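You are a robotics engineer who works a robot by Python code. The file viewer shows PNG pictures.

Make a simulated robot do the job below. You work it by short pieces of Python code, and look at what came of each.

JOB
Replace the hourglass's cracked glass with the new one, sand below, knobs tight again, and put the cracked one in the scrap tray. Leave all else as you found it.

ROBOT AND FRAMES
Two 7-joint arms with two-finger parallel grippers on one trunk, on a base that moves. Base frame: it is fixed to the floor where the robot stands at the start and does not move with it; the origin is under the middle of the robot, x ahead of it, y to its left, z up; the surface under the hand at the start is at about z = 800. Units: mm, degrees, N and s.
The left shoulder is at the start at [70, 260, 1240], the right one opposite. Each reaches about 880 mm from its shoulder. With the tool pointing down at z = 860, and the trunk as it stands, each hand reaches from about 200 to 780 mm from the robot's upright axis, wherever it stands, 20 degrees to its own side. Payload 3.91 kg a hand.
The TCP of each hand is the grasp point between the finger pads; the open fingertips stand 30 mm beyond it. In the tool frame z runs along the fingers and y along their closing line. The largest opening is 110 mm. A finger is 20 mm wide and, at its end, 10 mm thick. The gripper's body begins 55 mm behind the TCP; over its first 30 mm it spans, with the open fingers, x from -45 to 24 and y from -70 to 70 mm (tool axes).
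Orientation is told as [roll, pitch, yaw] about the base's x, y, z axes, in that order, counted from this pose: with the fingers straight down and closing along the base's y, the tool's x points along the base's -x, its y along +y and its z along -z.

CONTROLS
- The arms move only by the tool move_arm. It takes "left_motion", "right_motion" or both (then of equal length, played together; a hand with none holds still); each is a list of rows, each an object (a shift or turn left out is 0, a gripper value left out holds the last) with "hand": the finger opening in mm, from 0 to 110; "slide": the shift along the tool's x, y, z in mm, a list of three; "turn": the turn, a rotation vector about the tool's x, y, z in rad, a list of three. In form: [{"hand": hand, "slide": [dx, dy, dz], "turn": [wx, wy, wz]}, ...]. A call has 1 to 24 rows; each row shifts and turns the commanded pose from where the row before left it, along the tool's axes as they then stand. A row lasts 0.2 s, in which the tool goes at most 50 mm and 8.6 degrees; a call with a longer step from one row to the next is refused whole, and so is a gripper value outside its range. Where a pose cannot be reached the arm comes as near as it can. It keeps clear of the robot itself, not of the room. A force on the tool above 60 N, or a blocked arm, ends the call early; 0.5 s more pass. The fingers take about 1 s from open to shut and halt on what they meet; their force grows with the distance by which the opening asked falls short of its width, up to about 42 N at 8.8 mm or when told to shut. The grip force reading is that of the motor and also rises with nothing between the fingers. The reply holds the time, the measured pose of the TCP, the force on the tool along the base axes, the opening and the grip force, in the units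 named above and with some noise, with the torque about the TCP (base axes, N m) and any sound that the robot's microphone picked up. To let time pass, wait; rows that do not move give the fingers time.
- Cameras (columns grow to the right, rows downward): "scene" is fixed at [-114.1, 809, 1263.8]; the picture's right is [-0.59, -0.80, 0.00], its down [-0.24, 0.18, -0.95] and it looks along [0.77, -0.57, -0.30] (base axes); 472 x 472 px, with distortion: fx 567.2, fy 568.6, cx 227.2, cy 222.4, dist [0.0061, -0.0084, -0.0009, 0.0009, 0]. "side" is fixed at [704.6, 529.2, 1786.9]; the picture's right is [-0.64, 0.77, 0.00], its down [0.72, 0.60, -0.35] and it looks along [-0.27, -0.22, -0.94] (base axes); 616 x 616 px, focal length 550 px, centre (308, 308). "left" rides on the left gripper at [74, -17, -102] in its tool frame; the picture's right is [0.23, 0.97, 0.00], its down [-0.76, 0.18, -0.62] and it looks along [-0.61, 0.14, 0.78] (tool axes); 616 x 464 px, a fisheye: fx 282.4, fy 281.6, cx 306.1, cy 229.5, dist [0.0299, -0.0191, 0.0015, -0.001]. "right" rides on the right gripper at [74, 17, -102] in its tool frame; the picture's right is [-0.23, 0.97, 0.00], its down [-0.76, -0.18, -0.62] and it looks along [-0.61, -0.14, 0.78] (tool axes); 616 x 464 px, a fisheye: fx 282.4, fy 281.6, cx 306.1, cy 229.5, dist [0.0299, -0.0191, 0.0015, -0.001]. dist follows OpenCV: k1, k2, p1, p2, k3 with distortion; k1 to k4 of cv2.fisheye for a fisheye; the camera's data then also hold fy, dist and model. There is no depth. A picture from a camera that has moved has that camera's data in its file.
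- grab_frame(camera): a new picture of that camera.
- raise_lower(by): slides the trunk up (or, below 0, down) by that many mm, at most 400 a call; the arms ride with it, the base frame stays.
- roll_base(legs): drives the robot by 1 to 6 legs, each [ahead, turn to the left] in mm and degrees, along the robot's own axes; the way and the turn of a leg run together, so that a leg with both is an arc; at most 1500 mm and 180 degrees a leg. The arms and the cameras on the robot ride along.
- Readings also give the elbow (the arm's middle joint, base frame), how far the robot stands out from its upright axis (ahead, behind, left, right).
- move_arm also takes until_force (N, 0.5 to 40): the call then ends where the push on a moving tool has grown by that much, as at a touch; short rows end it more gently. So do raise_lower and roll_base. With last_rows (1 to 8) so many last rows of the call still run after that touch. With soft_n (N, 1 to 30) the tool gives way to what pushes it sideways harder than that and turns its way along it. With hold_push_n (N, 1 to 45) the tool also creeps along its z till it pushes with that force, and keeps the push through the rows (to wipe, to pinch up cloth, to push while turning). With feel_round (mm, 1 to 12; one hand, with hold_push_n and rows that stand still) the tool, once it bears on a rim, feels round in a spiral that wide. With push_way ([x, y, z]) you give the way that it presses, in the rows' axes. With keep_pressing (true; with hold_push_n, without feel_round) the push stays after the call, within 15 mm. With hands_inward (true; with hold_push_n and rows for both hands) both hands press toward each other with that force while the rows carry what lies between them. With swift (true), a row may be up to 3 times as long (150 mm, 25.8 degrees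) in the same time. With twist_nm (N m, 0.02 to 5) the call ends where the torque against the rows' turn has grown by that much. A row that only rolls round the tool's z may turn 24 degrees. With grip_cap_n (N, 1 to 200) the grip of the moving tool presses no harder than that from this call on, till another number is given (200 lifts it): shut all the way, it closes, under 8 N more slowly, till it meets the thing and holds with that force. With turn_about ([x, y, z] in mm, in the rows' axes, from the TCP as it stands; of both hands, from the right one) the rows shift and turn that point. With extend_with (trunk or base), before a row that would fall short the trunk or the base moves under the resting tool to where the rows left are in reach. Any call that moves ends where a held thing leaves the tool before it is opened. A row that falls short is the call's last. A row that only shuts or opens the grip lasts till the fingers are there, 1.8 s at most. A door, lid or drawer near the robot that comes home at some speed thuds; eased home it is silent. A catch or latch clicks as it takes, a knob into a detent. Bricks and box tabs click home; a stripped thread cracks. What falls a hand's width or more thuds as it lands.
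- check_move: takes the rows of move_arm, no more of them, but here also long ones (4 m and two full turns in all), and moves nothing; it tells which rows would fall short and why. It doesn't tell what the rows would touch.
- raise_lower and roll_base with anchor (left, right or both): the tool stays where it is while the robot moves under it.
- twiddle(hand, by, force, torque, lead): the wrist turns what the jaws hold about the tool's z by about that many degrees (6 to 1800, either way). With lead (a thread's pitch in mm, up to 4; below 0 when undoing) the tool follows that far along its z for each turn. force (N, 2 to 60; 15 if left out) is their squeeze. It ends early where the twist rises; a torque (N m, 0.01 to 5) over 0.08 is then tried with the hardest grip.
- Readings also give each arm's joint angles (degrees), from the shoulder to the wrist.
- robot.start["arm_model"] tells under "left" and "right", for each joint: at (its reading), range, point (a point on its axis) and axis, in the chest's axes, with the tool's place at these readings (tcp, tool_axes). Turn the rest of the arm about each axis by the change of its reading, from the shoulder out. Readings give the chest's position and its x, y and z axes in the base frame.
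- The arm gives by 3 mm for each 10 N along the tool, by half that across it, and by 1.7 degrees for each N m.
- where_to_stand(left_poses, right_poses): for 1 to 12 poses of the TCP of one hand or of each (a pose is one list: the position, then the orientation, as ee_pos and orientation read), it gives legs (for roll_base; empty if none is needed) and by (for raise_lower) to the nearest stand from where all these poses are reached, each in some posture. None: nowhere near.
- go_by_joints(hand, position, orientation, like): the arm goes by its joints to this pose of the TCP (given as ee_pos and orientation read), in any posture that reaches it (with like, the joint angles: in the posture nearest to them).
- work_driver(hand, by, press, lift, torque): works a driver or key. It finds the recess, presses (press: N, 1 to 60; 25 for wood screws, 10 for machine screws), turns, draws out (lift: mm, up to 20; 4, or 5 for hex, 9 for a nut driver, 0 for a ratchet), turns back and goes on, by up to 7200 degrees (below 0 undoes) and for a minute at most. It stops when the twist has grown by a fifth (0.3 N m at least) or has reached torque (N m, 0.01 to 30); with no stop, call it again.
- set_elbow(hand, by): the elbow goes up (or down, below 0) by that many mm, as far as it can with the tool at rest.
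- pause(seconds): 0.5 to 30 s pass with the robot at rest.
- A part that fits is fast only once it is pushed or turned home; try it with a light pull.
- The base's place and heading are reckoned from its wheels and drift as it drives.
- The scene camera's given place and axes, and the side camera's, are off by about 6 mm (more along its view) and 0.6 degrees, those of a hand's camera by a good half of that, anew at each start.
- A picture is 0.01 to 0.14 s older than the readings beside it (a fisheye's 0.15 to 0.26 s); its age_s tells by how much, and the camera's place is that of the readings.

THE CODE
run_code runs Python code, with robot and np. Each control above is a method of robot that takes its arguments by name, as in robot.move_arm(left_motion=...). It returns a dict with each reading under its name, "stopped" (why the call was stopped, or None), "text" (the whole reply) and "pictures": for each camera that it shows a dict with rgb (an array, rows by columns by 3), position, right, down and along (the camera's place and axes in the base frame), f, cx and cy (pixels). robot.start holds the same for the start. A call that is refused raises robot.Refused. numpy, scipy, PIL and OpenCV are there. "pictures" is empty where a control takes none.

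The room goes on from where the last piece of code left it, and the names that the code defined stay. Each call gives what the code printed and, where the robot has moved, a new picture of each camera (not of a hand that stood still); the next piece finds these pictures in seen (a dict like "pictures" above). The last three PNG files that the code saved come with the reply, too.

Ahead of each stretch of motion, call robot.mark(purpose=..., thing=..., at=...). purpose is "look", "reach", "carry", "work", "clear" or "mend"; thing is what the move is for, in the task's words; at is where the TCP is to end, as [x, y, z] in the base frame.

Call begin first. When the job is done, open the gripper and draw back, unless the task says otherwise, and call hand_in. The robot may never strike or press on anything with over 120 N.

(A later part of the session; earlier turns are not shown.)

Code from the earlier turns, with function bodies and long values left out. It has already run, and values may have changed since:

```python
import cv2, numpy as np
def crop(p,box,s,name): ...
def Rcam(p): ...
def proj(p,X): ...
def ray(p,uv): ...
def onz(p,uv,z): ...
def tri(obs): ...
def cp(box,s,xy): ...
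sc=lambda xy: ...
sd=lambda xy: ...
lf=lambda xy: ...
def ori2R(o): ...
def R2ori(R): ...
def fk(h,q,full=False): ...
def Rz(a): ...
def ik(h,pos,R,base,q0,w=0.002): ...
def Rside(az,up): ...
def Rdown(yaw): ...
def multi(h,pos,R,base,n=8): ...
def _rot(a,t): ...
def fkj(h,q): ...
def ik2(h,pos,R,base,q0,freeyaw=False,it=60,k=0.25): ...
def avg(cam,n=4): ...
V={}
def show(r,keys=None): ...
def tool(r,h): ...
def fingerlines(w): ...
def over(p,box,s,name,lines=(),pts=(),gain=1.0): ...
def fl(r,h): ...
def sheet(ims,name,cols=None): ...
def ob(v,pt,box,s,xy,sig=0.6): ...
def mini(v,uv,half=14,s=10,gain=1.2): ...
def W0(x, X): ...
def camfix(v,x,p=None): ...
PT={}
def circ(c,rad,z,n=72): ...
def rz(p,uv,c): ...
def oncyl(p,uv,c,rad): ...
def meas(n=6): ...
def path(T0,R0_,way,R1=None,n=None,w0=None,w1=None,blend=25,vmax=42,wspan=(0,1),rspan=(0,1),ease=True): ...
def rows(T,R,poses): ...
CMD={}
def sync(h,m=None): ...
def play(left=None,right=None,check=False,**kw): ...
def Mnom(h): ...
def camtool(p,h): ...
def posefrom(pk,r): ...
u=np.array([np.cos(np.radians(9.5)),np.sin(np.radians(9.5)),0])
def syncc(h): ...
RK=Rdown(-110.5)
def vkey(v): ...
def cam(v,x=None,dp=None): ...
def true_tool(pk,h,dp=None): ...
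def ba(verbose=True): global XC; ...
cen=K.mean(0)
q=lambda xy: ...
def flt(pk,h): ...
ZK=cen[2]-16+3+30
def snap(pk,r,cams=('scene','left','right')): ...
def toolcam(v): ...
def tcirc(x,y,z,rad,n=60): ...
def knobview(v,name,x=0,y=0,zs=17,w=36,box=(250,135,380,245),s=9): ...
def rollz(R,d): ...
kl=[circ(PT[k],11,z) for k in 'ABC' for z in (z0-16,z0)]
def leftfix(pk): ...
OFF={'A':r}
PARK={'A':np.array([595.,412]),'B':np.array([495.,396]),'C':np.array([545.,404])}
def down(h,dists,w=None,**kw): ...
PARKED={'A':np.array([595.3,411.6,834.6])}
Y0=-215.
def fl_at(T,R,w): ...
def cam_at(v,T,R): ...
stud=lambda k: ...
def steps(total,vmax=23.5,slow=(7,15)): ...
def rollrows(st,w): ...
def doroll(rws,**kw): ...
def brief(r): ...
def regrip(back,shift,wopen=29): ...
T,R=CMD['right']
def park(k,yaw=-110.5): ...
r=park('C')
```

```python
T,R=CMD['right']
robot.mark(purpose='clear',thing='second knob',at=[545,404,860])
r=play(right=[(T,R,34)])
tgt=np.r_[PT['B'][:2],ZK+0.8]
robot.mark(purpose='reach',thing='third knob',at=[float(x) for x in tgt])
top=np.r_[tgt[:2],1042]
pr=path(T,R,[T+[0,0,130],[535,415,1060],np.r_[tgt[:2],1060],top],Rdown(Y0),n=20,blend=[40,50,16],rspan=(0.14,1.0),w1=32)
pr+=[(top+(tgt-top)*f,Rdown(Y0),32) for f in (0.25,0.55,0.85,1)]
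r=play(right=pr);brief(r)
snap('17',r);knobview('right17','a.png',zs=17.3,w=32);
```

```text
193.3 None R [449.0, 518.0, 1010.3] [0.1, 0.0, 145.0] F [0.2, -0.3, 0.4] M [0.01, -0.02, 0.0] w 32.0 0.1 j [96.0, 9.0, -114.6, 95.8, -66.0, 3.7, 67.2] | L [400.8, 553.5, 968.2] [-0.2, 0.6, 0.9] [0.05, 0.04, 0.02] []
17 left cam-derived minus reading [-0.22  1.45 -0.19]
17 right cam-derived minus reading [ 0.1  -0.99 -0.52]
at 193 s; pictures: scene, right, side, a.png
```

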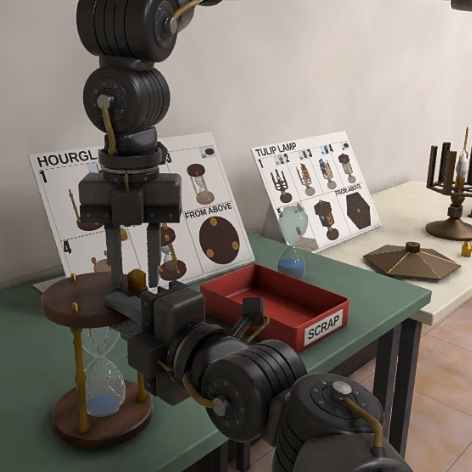

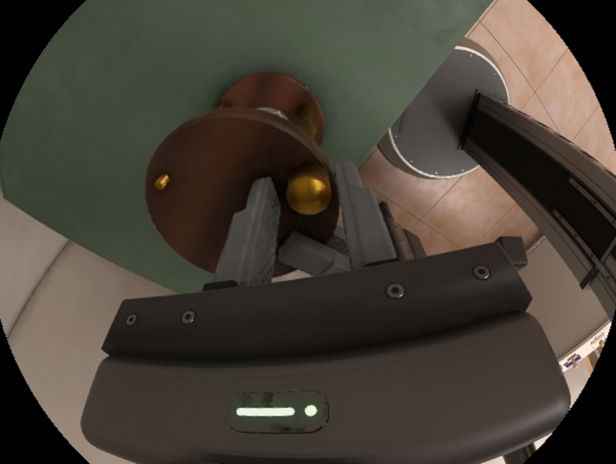

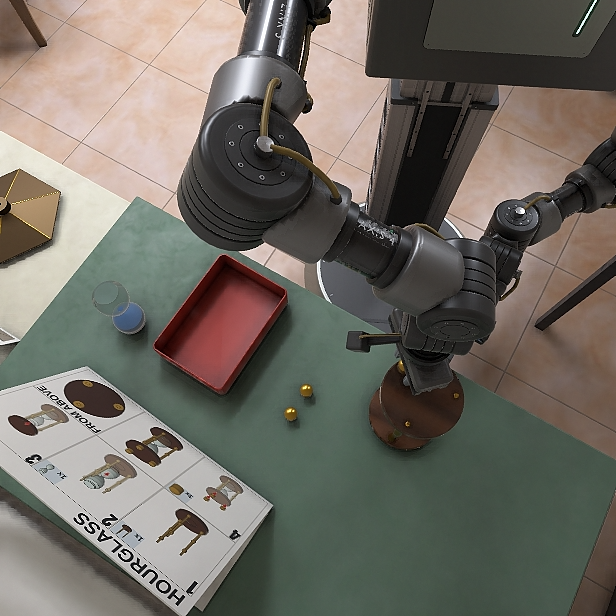

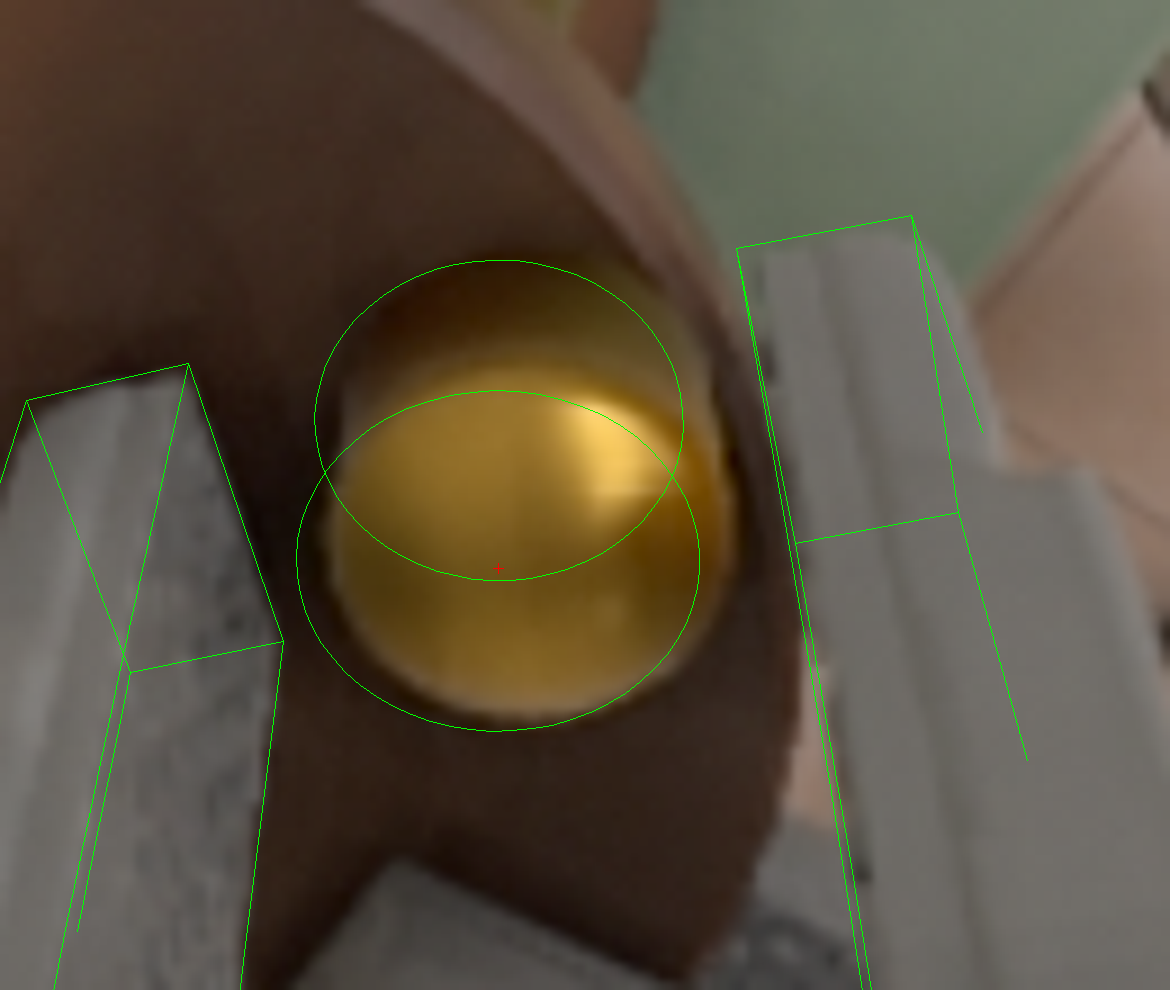

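```python
T,R=CMD['right']
CMD['right']=(T-R@np.array([0.4,1.4,0]),R);T0=CMD['right'][0]
r=play(right=[((T0+T)/2,R,30),(T,R,27),(T,R,25),(T,R,0)],grip_cap_n=15);brief(r)
snap('18',r);knobview('right18','a.png',zs=17.8,w=r['right_width'])
leftfix('18');over(cam('left18'),(190,20,360,200),6,'b.png',kl[2:4]+fl_at(T,R,21.5),gain=1.3);
```

```text
195.3 None R [449.1, 516.3, 1010.5] [0.1, 0.1, 145.0] F [0.8, -1.2, 0.9] M [0.0, -0.02, 0.02] w 21.7 12.4 j [96.1, 9.1, -114.5, 96.1, -66.1, 3.6, 67.4] | L [400.8, 553.5, 968.2] [-0.5, 1.4, 0.9] [-0.01, 0.03, 0.05] []
18 left cam-derived minus reading [-0.22  1.45 -0.19]
18 right cam-derived minus reading [-1.17  1.08 -0.71]
at 195 s; pictures: scene, right, side, a.png, b.png
```

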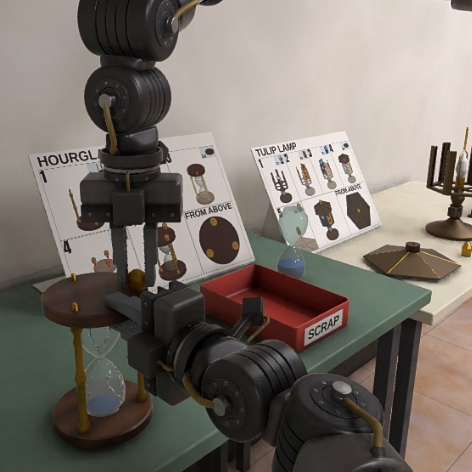

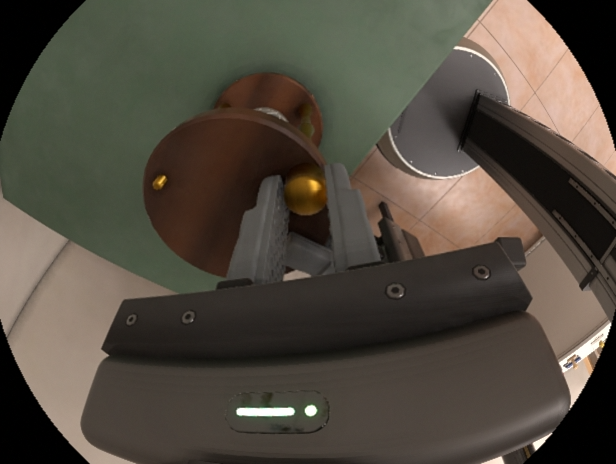

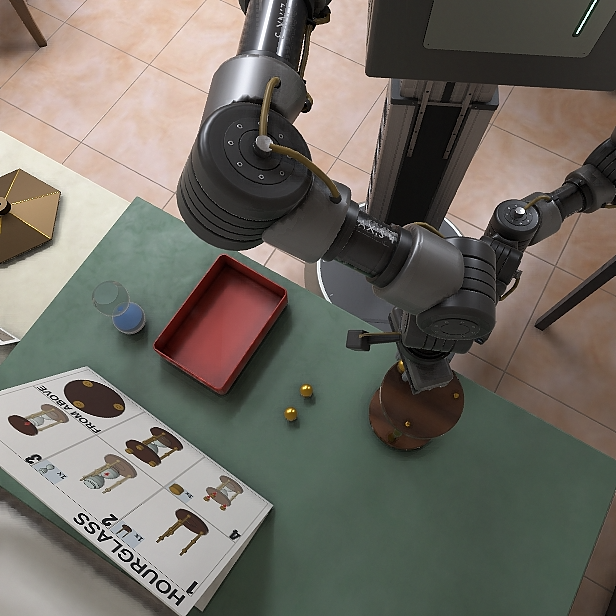

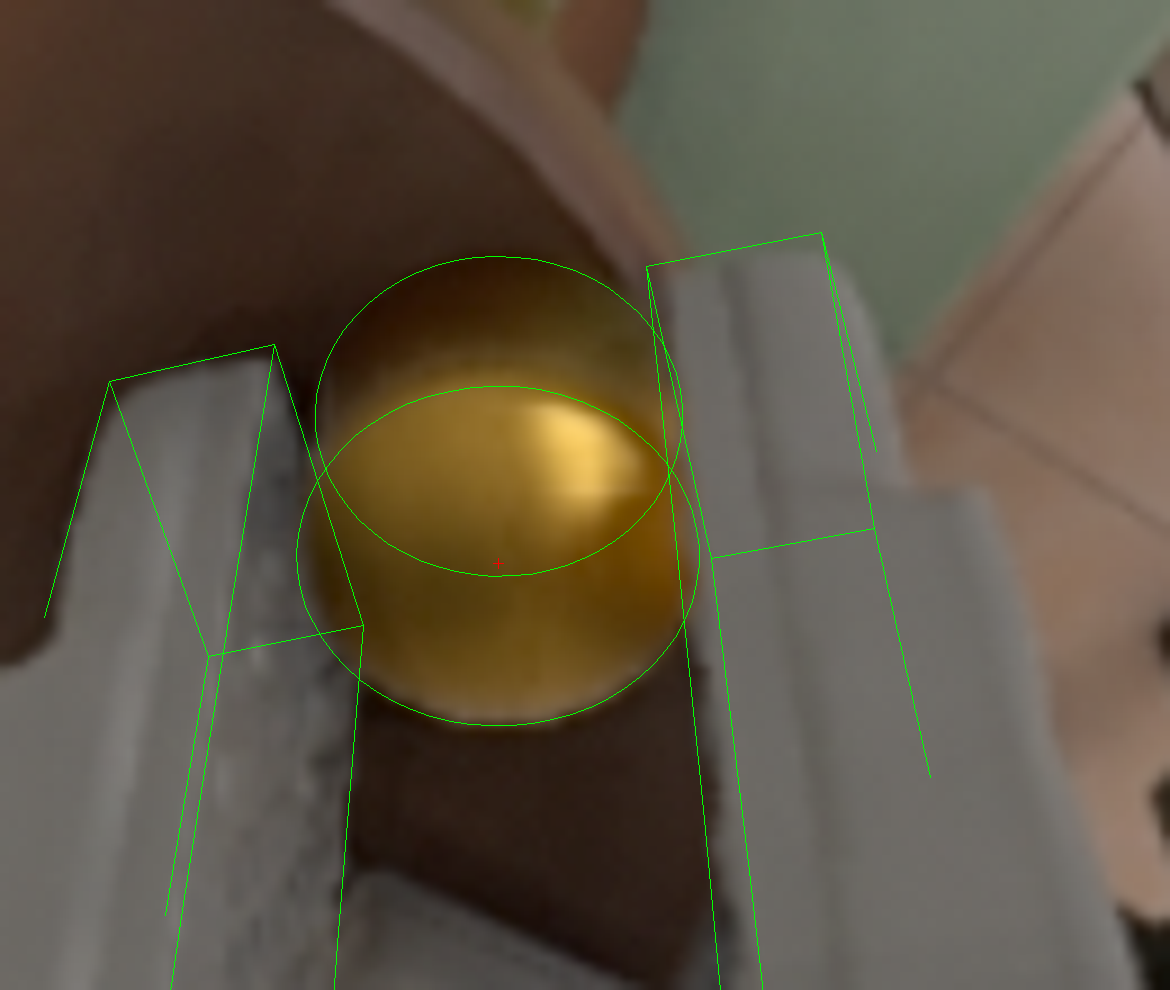

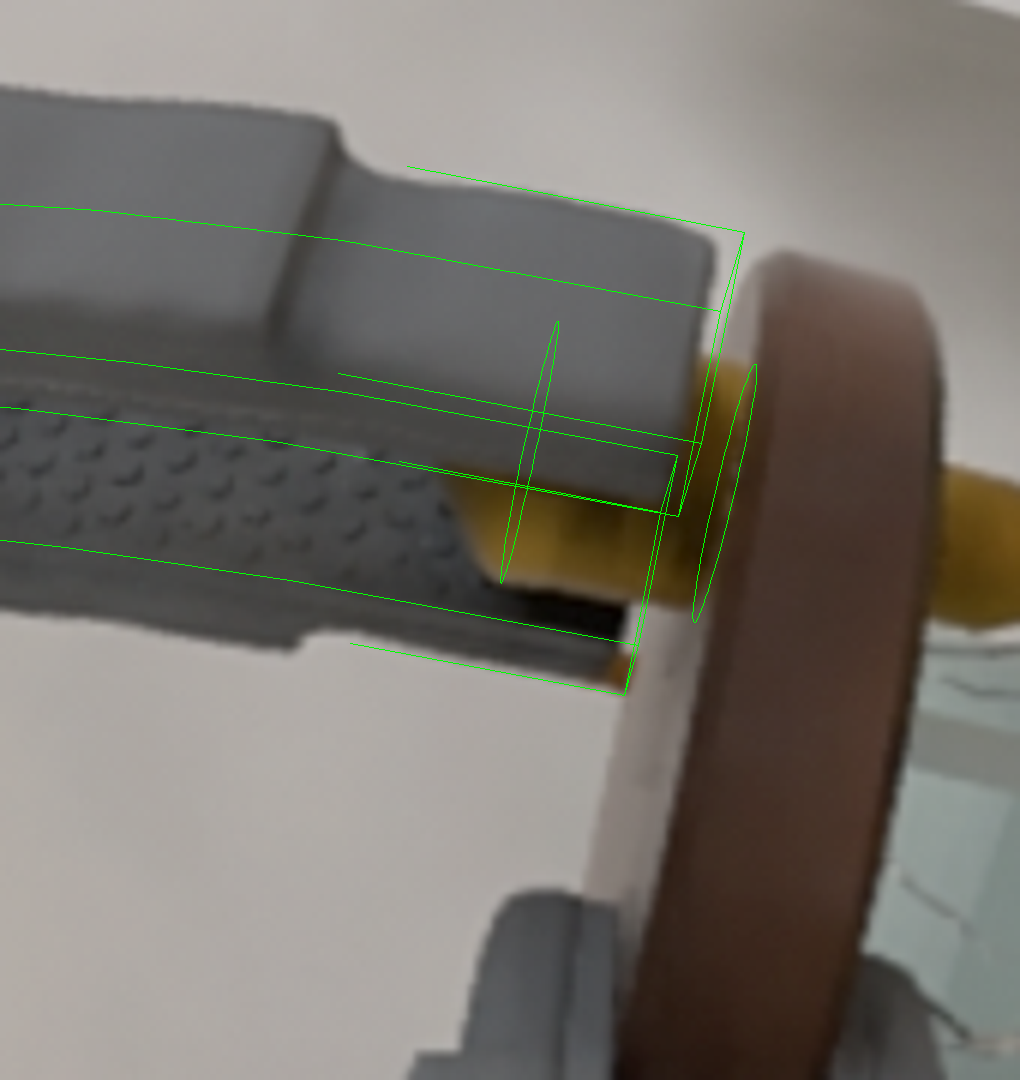

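```python
def trim(*rs):
    F=np.mean([x['right_ft_force'][:2] for x in rs],0)
    return np.clip(0.15*F,-0.7,0.7) if np.linalg.norm(F)>1.8 else np.zeros(2)
robot.mark(purpose='work',thing='third knob: unscrew',at=[float(x) for x in CMD['right'][0]+[0,0,3]])
r=doroll(rollrows([-3]+steps(-207),0),twist_nm=0.3);brief(r);tot=210
for back,fw in ((298,298),(302,305)):
    if r['stopped'] or np.linalg.norm(r['right_ft_force'])>9: break
    ra=regrip(back,[*trim(r),0.8]);brief(ra)
    r=doroll(rollrows(steps(-fw),0),twist_nm=0.2);brief(r);tot+=fw
print(tot)
```

```text
198.1 None R [448.6, 516.5, 1012.3] [-0.1, 0.1, -4.8] F [-0.5, -0.2, 1.2] M [-0.03, -0.04, -0.02] w 21.7 12.4 j [103.6, 5.1, -127.3, 98.1, -52.6, 8.8, -137.8] | L [401.1, 553.2, 968.1] [0.9, 0.7, 0.7] [-0.09, -0.03, 0.05] []
203.1 None R [448.3, 516.1, 1012.7] [-0.1, -0.1, 57.3] F [0.0, 0.4, 0.0] M [-0.03, -0.04, -0.01] w 21.6 12.7 j [93.7, 10.3, -110.1, 96.0, -70.3, 1.6, 154.1] | L [400.7, 553.3, 968.1] [-0.5, 0.6, 0.8] [-0.04, 0.01, 0.0] []
206.5 None R [448.7, 516.6, 1010.9] [0.1, 0.0, -4.9] F [0.4, -1.8, 0.6] M [-0.01, -0.03, -0.01] w 21.6 12.0 j [104.1, 5.0, -128.1, 98.7, -51.7, 8.7, -137.2] | L [401.8, 552.7, 968.7] [0.7, -0.6, 1.0] [0.02, 0.03, -0.01] []
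211.4 None R [449.2, 517.0, 1011.1] [0.0, -0.1, 53.2] F [1.5, -2.0, 1.9] M [0.01, -0.01, 0.03] w 21.6 12.4 j [92.5, 10.7, -107.7, 95.5, -72.6, 0.7, 157.3] | L [401.7, 552.9, 968.7] [-0.6, 1.2, 1.6] [-0.05, -0.02, -0.02] []
215.0 None R [448.6, 514.7, 1013.5] [-0.1, -0.2, -1.9] F [1.3, -1.5, 1.4] M [-0.08, -0.05, -0.03] w 21.6 12.3 j [104.6, 4.8, -128.3, 98.8, -51.6, 9.0, -140.0] | L [401.6, 552.7, 968.7] [-1.1, 0.1, 0.5] [-0.04, 0.02, -0.01] []
813
at 215 s; pictures: scene, right, side
```

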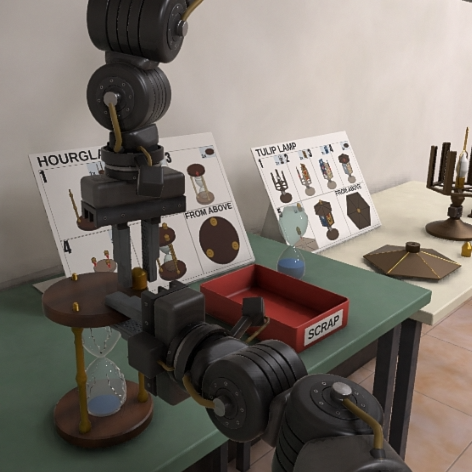

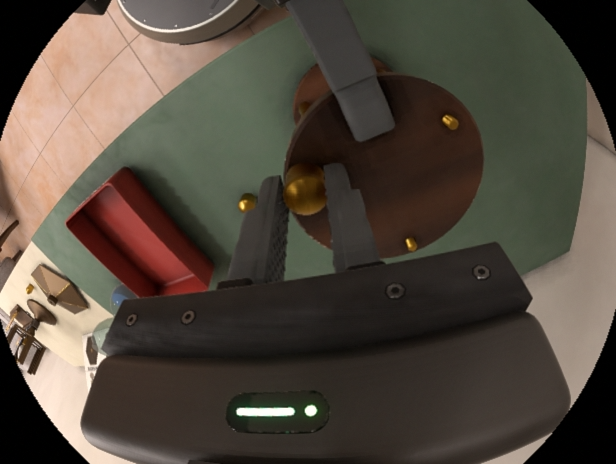

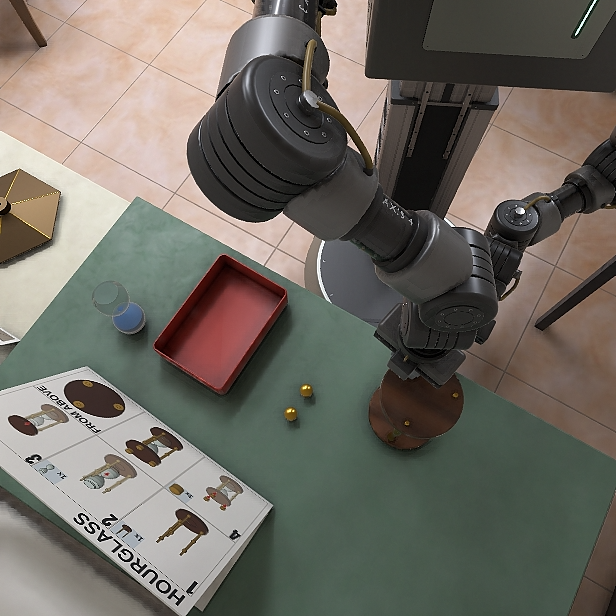

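```python
ra=regrip(305,[*trim(r),0.6]);brief(ra)
r=doroll(rollrows([-7,-15]+[-23]*8+[-15,-12]+[-8.5]*9+[-5],0),twist_nm=0.1);brief(r)
if r['stopped']: sync('right',r)
T,R=CMD['right']
robot.mark(purpose='work',thing='third knob: lift off',at=[float(x) for x in T+[0,0,3]])
r=play(right=[(T+[0,0,d],R,0) for d in (1,2,2.5,2.5,2.5)]);brief(r);print(r.get('right_mean force'),r.get('left_mean force'))
snap('19',r);leftfix('19');over(cam('left19'),(190,20,360,200),6,'b.png',kl[2:4],gain=1.3);
```

```text
220.2 None R [448.6, 514.8, 1013.7] [0.1, 0.1, 53.0] F [0.2, -0.6, 0.7] M [0.02, 0.0, 0.0] w 21.8 12.1 j [92.9, 10.8, -107.6, 95.8, -72.7, 1.2, 157.6] | L [401.6, 552.8, 968.7] [-0.2, -0.5, 0.1] [-0.03, 0.02, -0.05] []
225.0 None R [449.1, 515.6, 1012.8] [-0.1, -0.1, 7.7] F [0.0, -0.6, 1.0] M [-0.04, 0.0, -0.04] w 21.8 11.9 j [105.4, 4.3, -129.8, 98.9, -49.9, 9.8, -149.2] | L [401.4, 552.6, 968.7] [-0.6, -1.1, 0.4] [-0.02, 0.03, -0.01] []
226.0 None R [447.9, 517.3, 1015.4] [-0.2, -0.1, 7.7] F [0.9, -0.7, -1.5] M [-0.01, -0.05, -0.02] w 21.8 11.9 j [105.7, 4.3, -129.6, 99.2, -50.1, 9.8, -148.8] | L [401.4, 552.7, 968.7] [-0.8, -0.8, 0.0] [-0.04, 0.04, -0.05] []
[0.71, -0.85, -1.39] [-0.79, -0.57, -0.22]
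19 left cam-derived minus reading [0.33 0.43 0.02]
19 right cam-derived minus reading [ 0.16 -0.19  1.65]
at 226 s; pictures: scene, right, side, b.png
```

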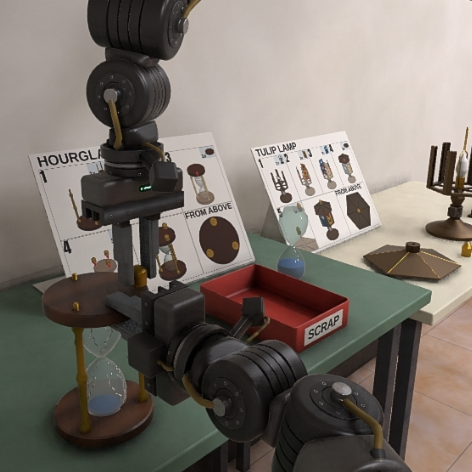

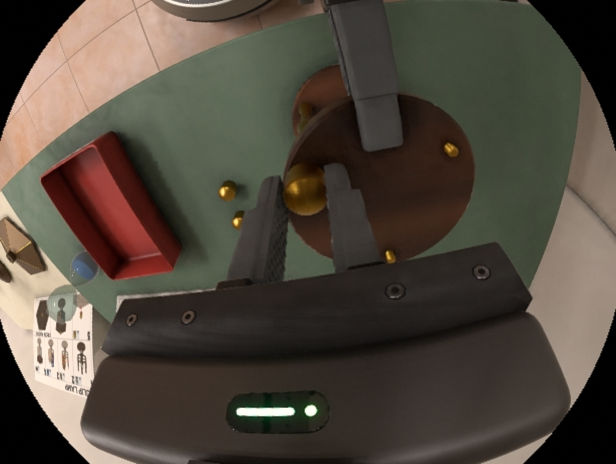

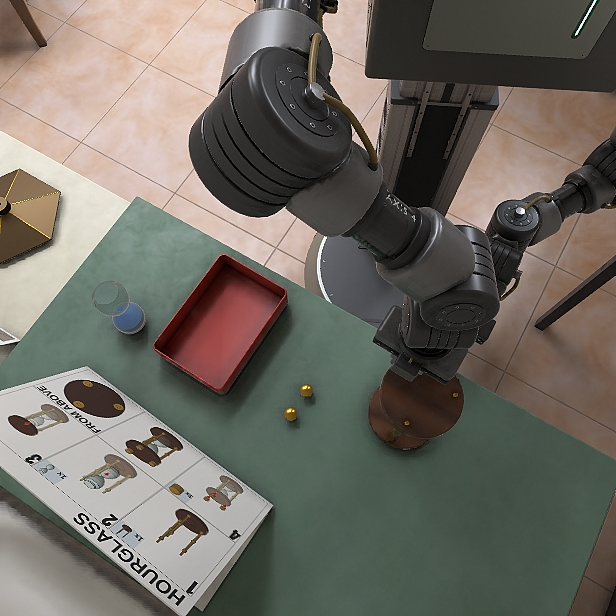

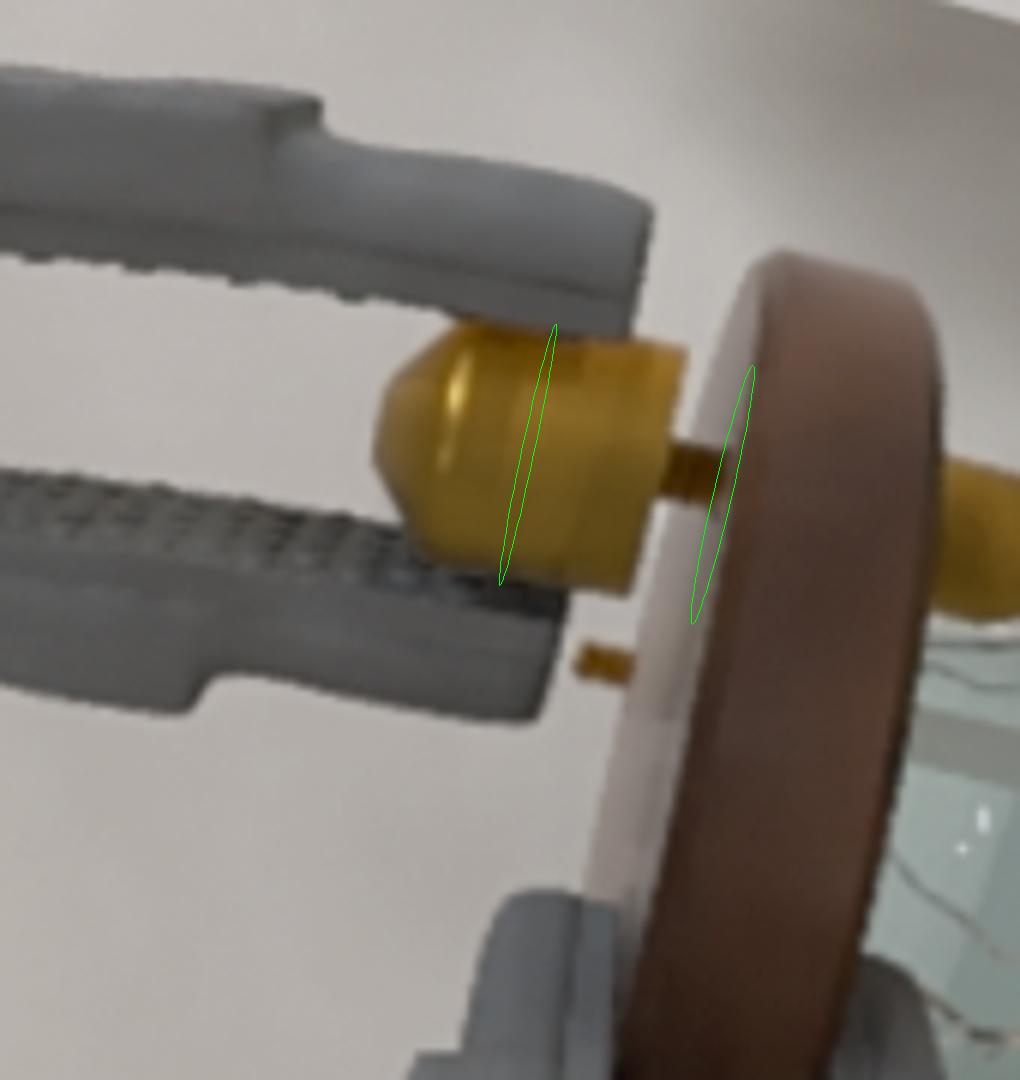

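```python
OFF['B']=r
r=park('B')
snap('20',r,('scene','left','right','side'))
```

```text
20 [[448.0, 517.0, 1019.0], [448.0, 517.0, 1030.0], [448.0, 517.0, 1045.0], [453.0, 504.0, 1057.0], [461.0, 485.0, 1057.0], [468.0, 467.0, 1057.0], [476.0, 448.0, 1055.0], [483.0, 430.0, 1049.0], [488.0, 416.0, 1035.0], [491.0, 407.0, 1018.0], [493.0, 403.0, 998.0], [494.0, 400.0, 978.0], [494.0, 398.0, 957.0], [495.0, 397.0, 937.0], [495.0, 396.0, 917.0], [495.0, 396.0, 897.0], [495.0, 396.0, 876.0], [495.0, 396.0, 861.0], [495.0, 396.0, 851.0], [495.0, 396.0, 846.0]]
230.4 None R [495.6, 395.2, 848.2] [-0.3, -0.3, -110.2] F [-0.5, 0.6, -0.4] M [-0.01, 0.0, -0.02] w 21.8 12.7 j [78.6, 23.5, -123.1, 93.2, -52.8, -12.0, -55.2] | L [401.6, 552.6, 968.7] [-0.8, -0.8, 1.6] [-0.01, 0.0, -0.11] []
232.1 stopped in row 6 (right hand): the force on the tool changed by as much as was asked; the commanded pose now lies on the row's line, as far along as the tool got R [495.4, 396.2, 834.2] [-0.4, -0.1, -110.0] F [0.1, -0.4, 0.6] M [-0.01, 0.04, -0.03] w 21.8 12.1 j [77.1, 23.1, -123.4, 91.0, -51.6, -12.2, -56.7] | L [401.5, 552.7, 968.7] [0.0, -1.1, 0.3] [-0.05, 0.03, -0.06] []
20 left cam-derived minus reading [ 0.27  0.29 -0.02]
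20 right cam-derived minus reading [-0.08 -0.25 -0.16]
at 232 s; pictures: scene, right, side
```

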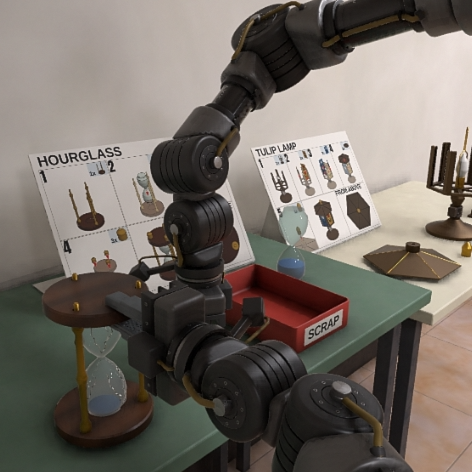

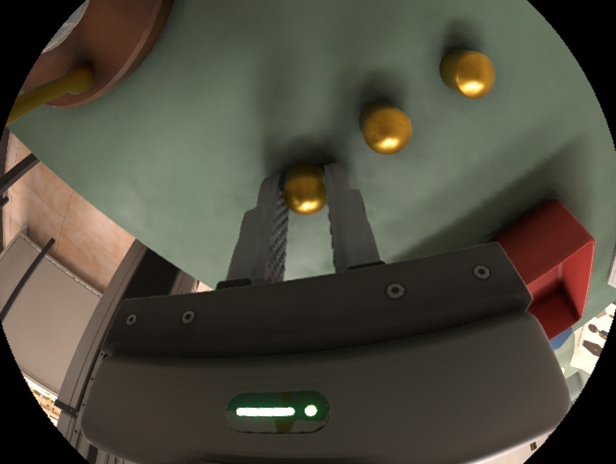

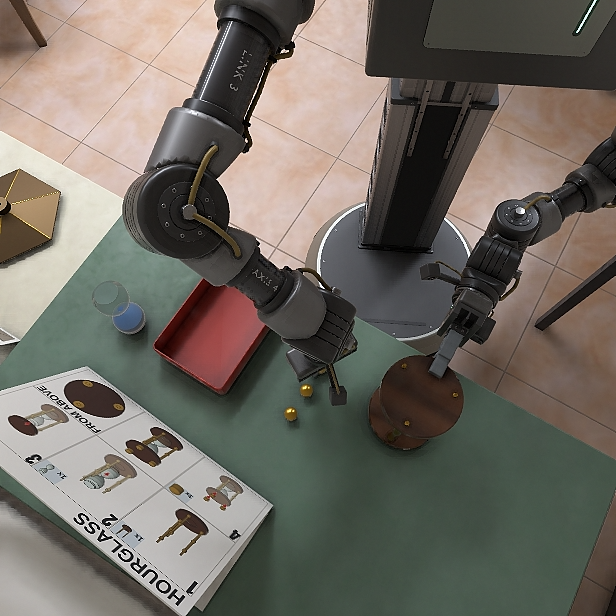

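```python
SEAT=(CMD['left'][0].copy(),CMD['left'][1].copy());SEATr=r
T,R=CMD['right']
robot.mark(purpose='clear',thing='third knob',at=[495,396,860])
r=play(right=[(T,R,36)])
TL,RLc=CMD['left']
robot.mark(purpose='carry',thing='hourglass top plate',at=[float(x) for x in TL+[0,0,14]])
dl=[1,2.5,4.5,7,9.5,12,14]
r=play(left=[(TL+[0,0,d],RLc,0) for d in dl],right=[(T+[0,0,d],R,36) for d in (6,20,45,75,105,125,135)]);brief(r)
snap('21',r,('scene','left','right'))
sheet([over(V['scene20'],(35,255,175,460),4,None,gain=1.3),over(V['scene21'],(35,255,175,460),4,None,gain=1.3)],'a.png')
```

```text
234.6 None R [495.2, 396.1, 968.0] [-0.3, 0.0, -110.3] F [0.6, 0.9, 0.0] M [0.0, 0.01, -0.02] w 35.8 0.1 j [92.2, 27.6, -118.5, 108.5, -63.1, -6.3, -45.0] | L [400.7, 552.7, 981.5] [0.6, -0.7, -1.3] [-0.01, 0.05, 0.03] []
21 left cam-derived minus reading [0.06 1.66 1.38]
21 right cam-derived minus reading [ 0.   -0.9   2.54]
at 235 s; pictures: scene, right, left, side, a.png
```

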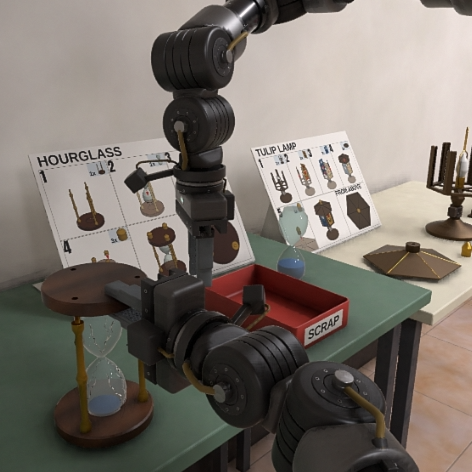

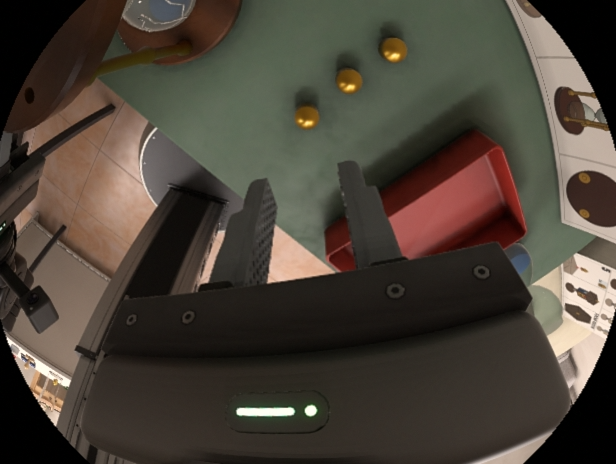

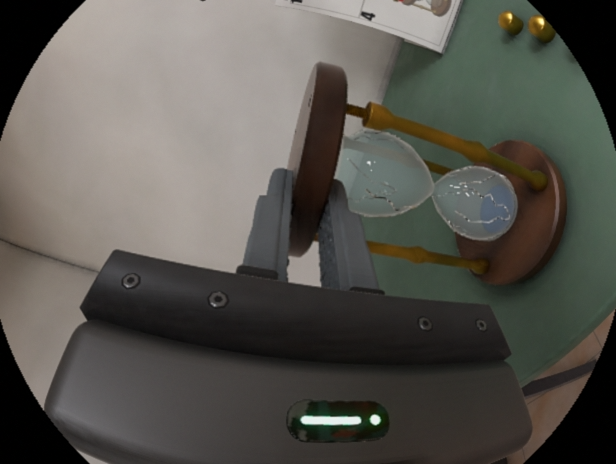

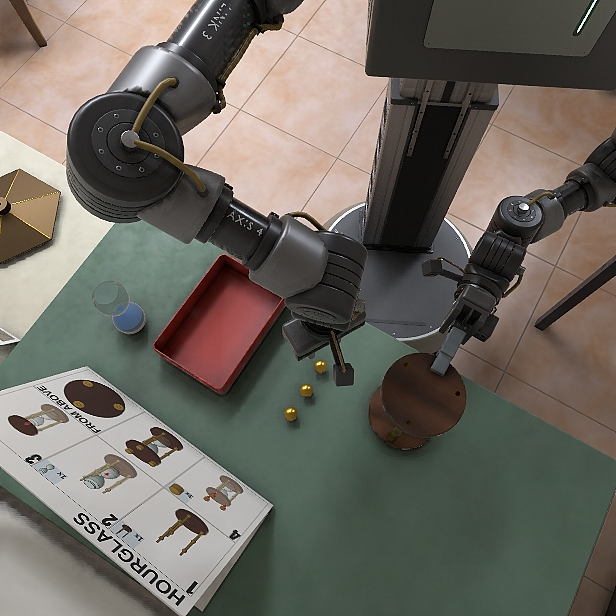

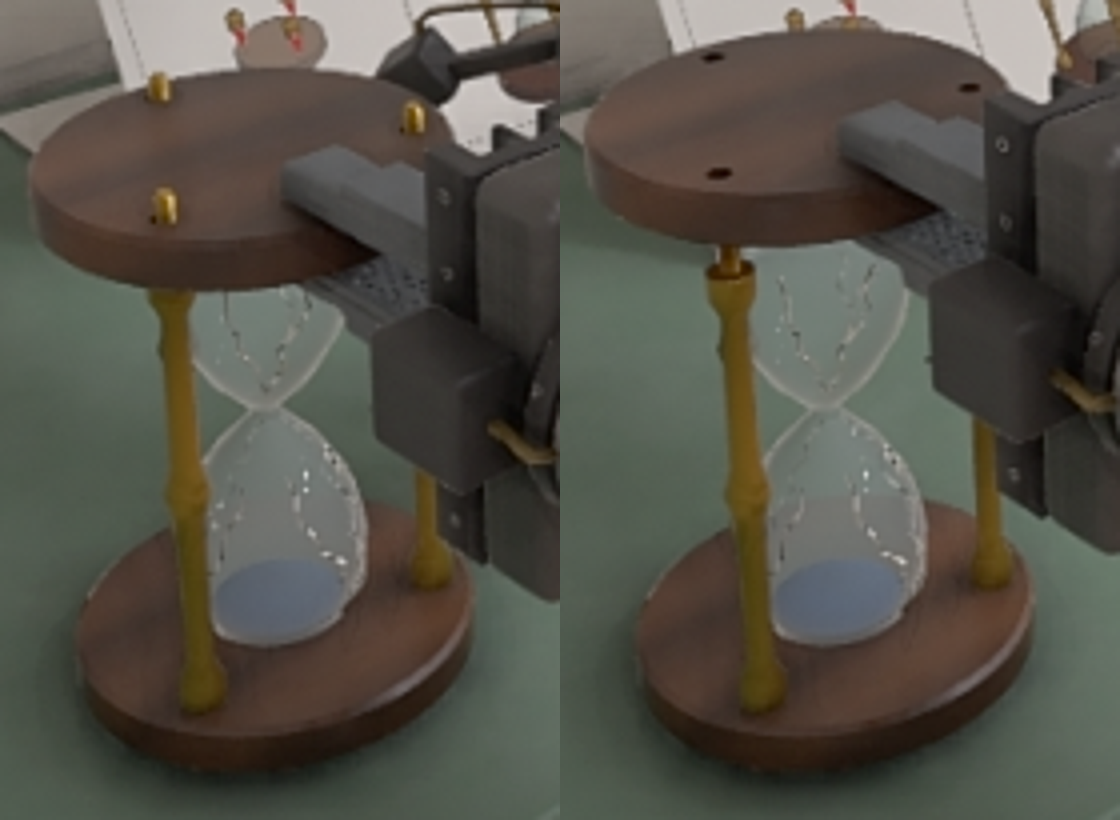

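```python
TL,RLc=CMD['left'];S0=SEAT[0]
AWAY=S0+[0,0,42]-172*u
pl=[(S0+[0,0,d],RLc,0) for d in (17,21,26)]+path(S0+[0,0,26],RLc,[S0+[0,0,42],AWAY],RLc,n=11,blend=10,w1=0)
T,R=CMD['right']
HOV=np.r_[cen[:2],1050]
pr=path(T,R,[[495,400,1085],np.r_[cen[:2],1085],HOV],RK,n=14,blend=[50,22],w0=36,w1=76)
for a,b in zip(pl,pr):print(a[0].round(),b[0].round())
play(pl,pr,check=True)
```

```text
[401. 554. 985.] [495. 396. 976.]
[401. 554. 989.] [495. 397. 989.]
[401. 554. 994.] [ 495.  397. 1009.]
[ 401.  554. 1000.] [ 495.  398. 1035.]
[ 396.  553. 1009.] [ 494.  404. 1061.]
[ 379.  550. 1010.] [ 491.  422. 1079.]
[ 356.  547. 1010.] [ 486.  447. 1085.]
[ 333.  543. 1010.] [ 482.  473. 1085.]
[ 311.  539. 1010.] [ 477.  499. 1085.]
[ 288.  535. 1010.] [ 472.  525. 1085.]
[ 265.  531. 1010.] [ 467.  550. 1084.]
[ 248.  528. 1010.] [ 465.  563. 1070.]
[ 237.  527. 1010.] [ 465.  563. 1057.]
[ 231.  526. 1010.] [ 465.  563. 1050.]
every row is in reach
at 235 s; pictures: scene, side
```

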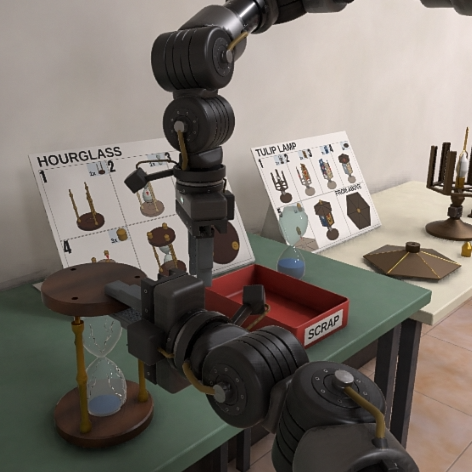

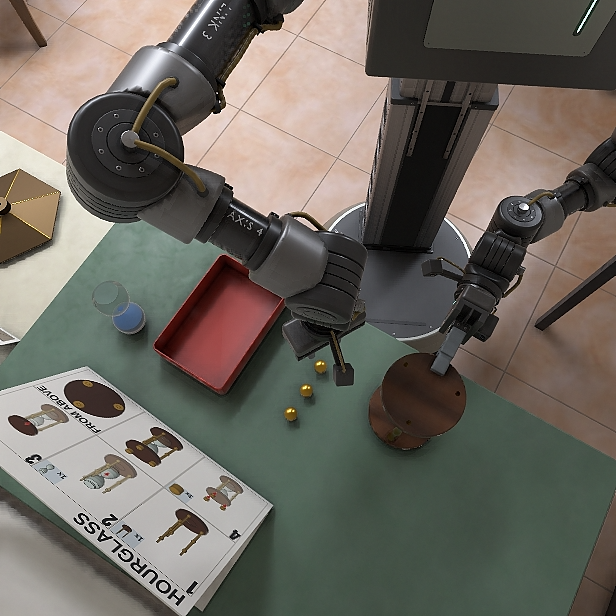

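```python
robot.mark(purpose='carry',thing='hourglass top plate (right hand reaches for the cracked glass)',at=[float(x) for x in AWAY])
r=play(pl,pr);brief(r);print(r['left_elbow'],r['left_joint angles'],r['left_width'])
snap('22',r,('scene','left','right','side'))
gl=[circ(cen,28.5,933),circ(cen,19,963)]+sum([stud(k) for k in 'ABC'],[])
over(cam('right22'),(210,70,400,260),6,'a.png',gl,gain=1.3);
over(cam('left22'),(250,90,450,250),6,'b.png',gl,gain=1.3);
```

```text
238.2 None R [465.9, 563.7, 1051.0] [0.0, 0.1, -110.2] F [0.1, -1.3, 0.3] M [0.0, 0.01, 0.0] w 76.0 0.1 j [99.0, 4.4, -112.4, 84.8, -69.1, 10.8, -43.2] | L [231.5, 526.0, 1009.5] [0.3, -0.3, -1.6] [-0.02, 0.06, -0.01] []
[-239.2, 589.9, 993.1] [-15.5, 22.2, -61.5, 126.5, 37.3, -5.7, 81.2] 15.5
22 left cam-derived minus reading [0.06 0.36 0.96]
22 right cam-derived minus reading [-1.37 -0.51  0.03]
at 238 s; pictures: scene, right, left, side, a.png, b.png
```

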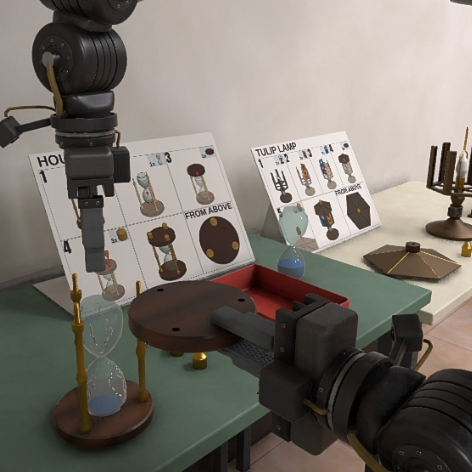

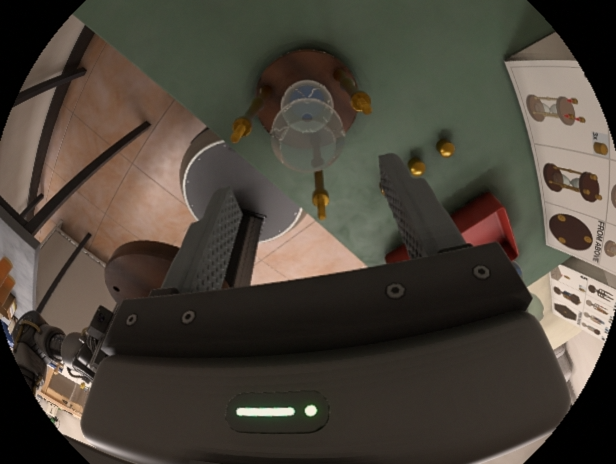

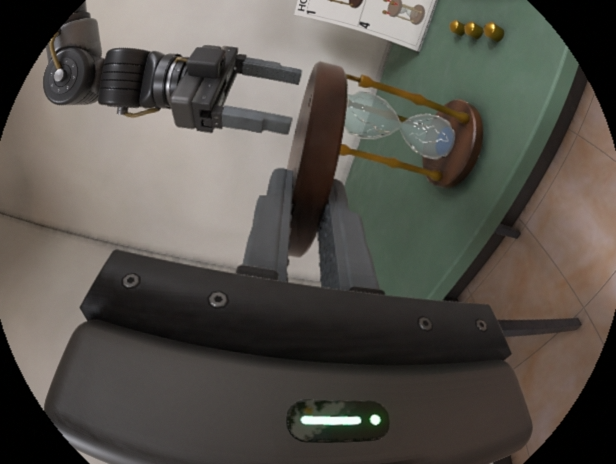

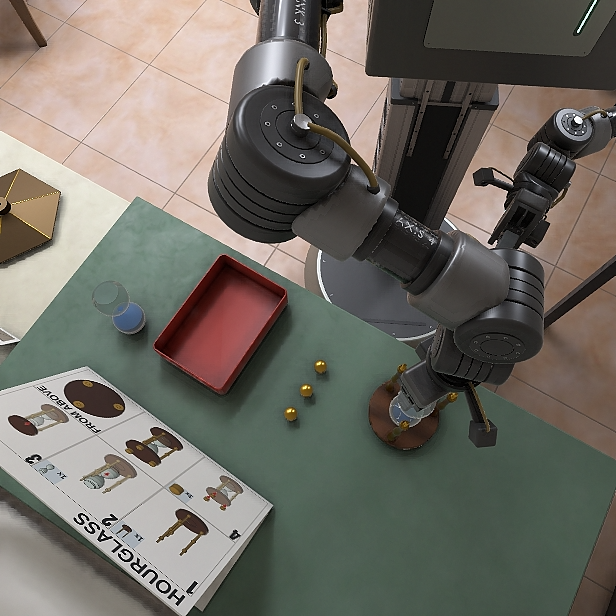

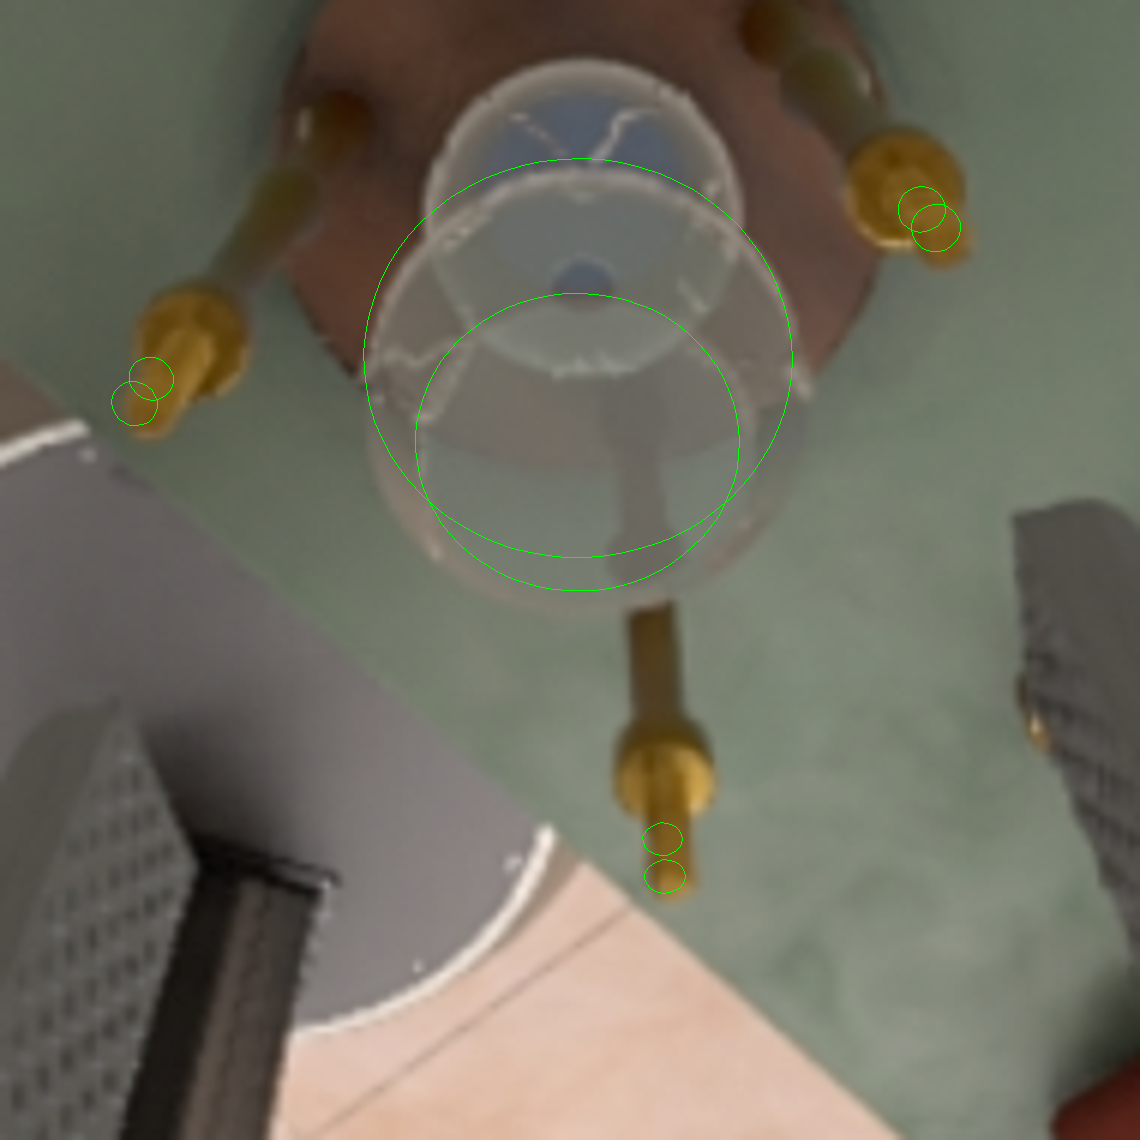

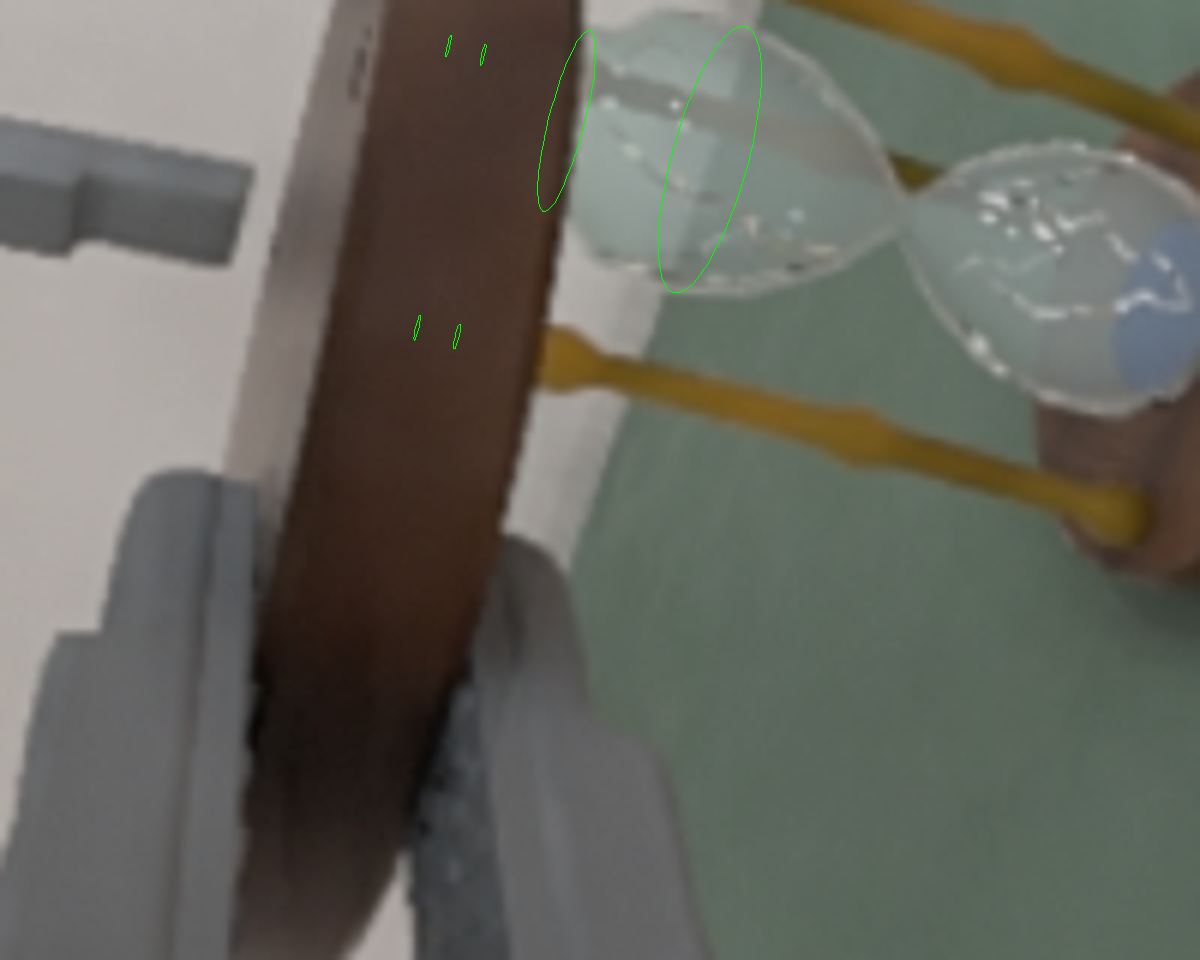

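```python
T,R=CMD['right']
GZ=948.
tg=np.r_[cen[:2]+[0.2,-0.6],GZ]
robot.mark(purpose='reach',thing='cracked glass',at=[float(x) for x in tg])
r=play(right=path(T,R,[tg+[0,0,70],tg],RK,n=8,w1=74));brief(r)
snap('23',r)
def glassview(v,name,x=0,y=0,ze=14,w=74,box=(190,90,420,280),s=5,extra=()):
    return over(toolcam(v),box,s,name,fingerlines(w)+[tcirc(x,y,ze,28.8),tcirc(x,y,ze-28,19.5),tcirc(x,y,ze+92,28.8),tcirc(x,y,ze+46,3)]+list(extra),gain=1.3)
glassview('right23','a.png')
Tm,Rm=tool(r,'right')
over(cam('scene23'),(50,240,170,450),5,'b.png',gl+fl(r,'right'),gain=1.3);
```

```text
240.1 None R [465.6, 561.4, 948.3] [-0.1, 0.0, -110.2] F [0.8, 0.6, -0.3] M [0.0, 0.03, 0.01] w 73.8 0.1 j [89.2, 2.1, -118.8, 77.7, -61.6, 5.3, -46.7] | L [231.5, 526.0, 1009.5] [0.0, 1.3, -1.7] [-0.04, 0.08, 0.03] []
23 left cam-derived minus reading [-0.03  0.35  0.96]
23 right cam-derived minus reading [-1.47 -0.53 -0.64]
at 240 s; pictures: scene, right, side, a.png, b.png
```

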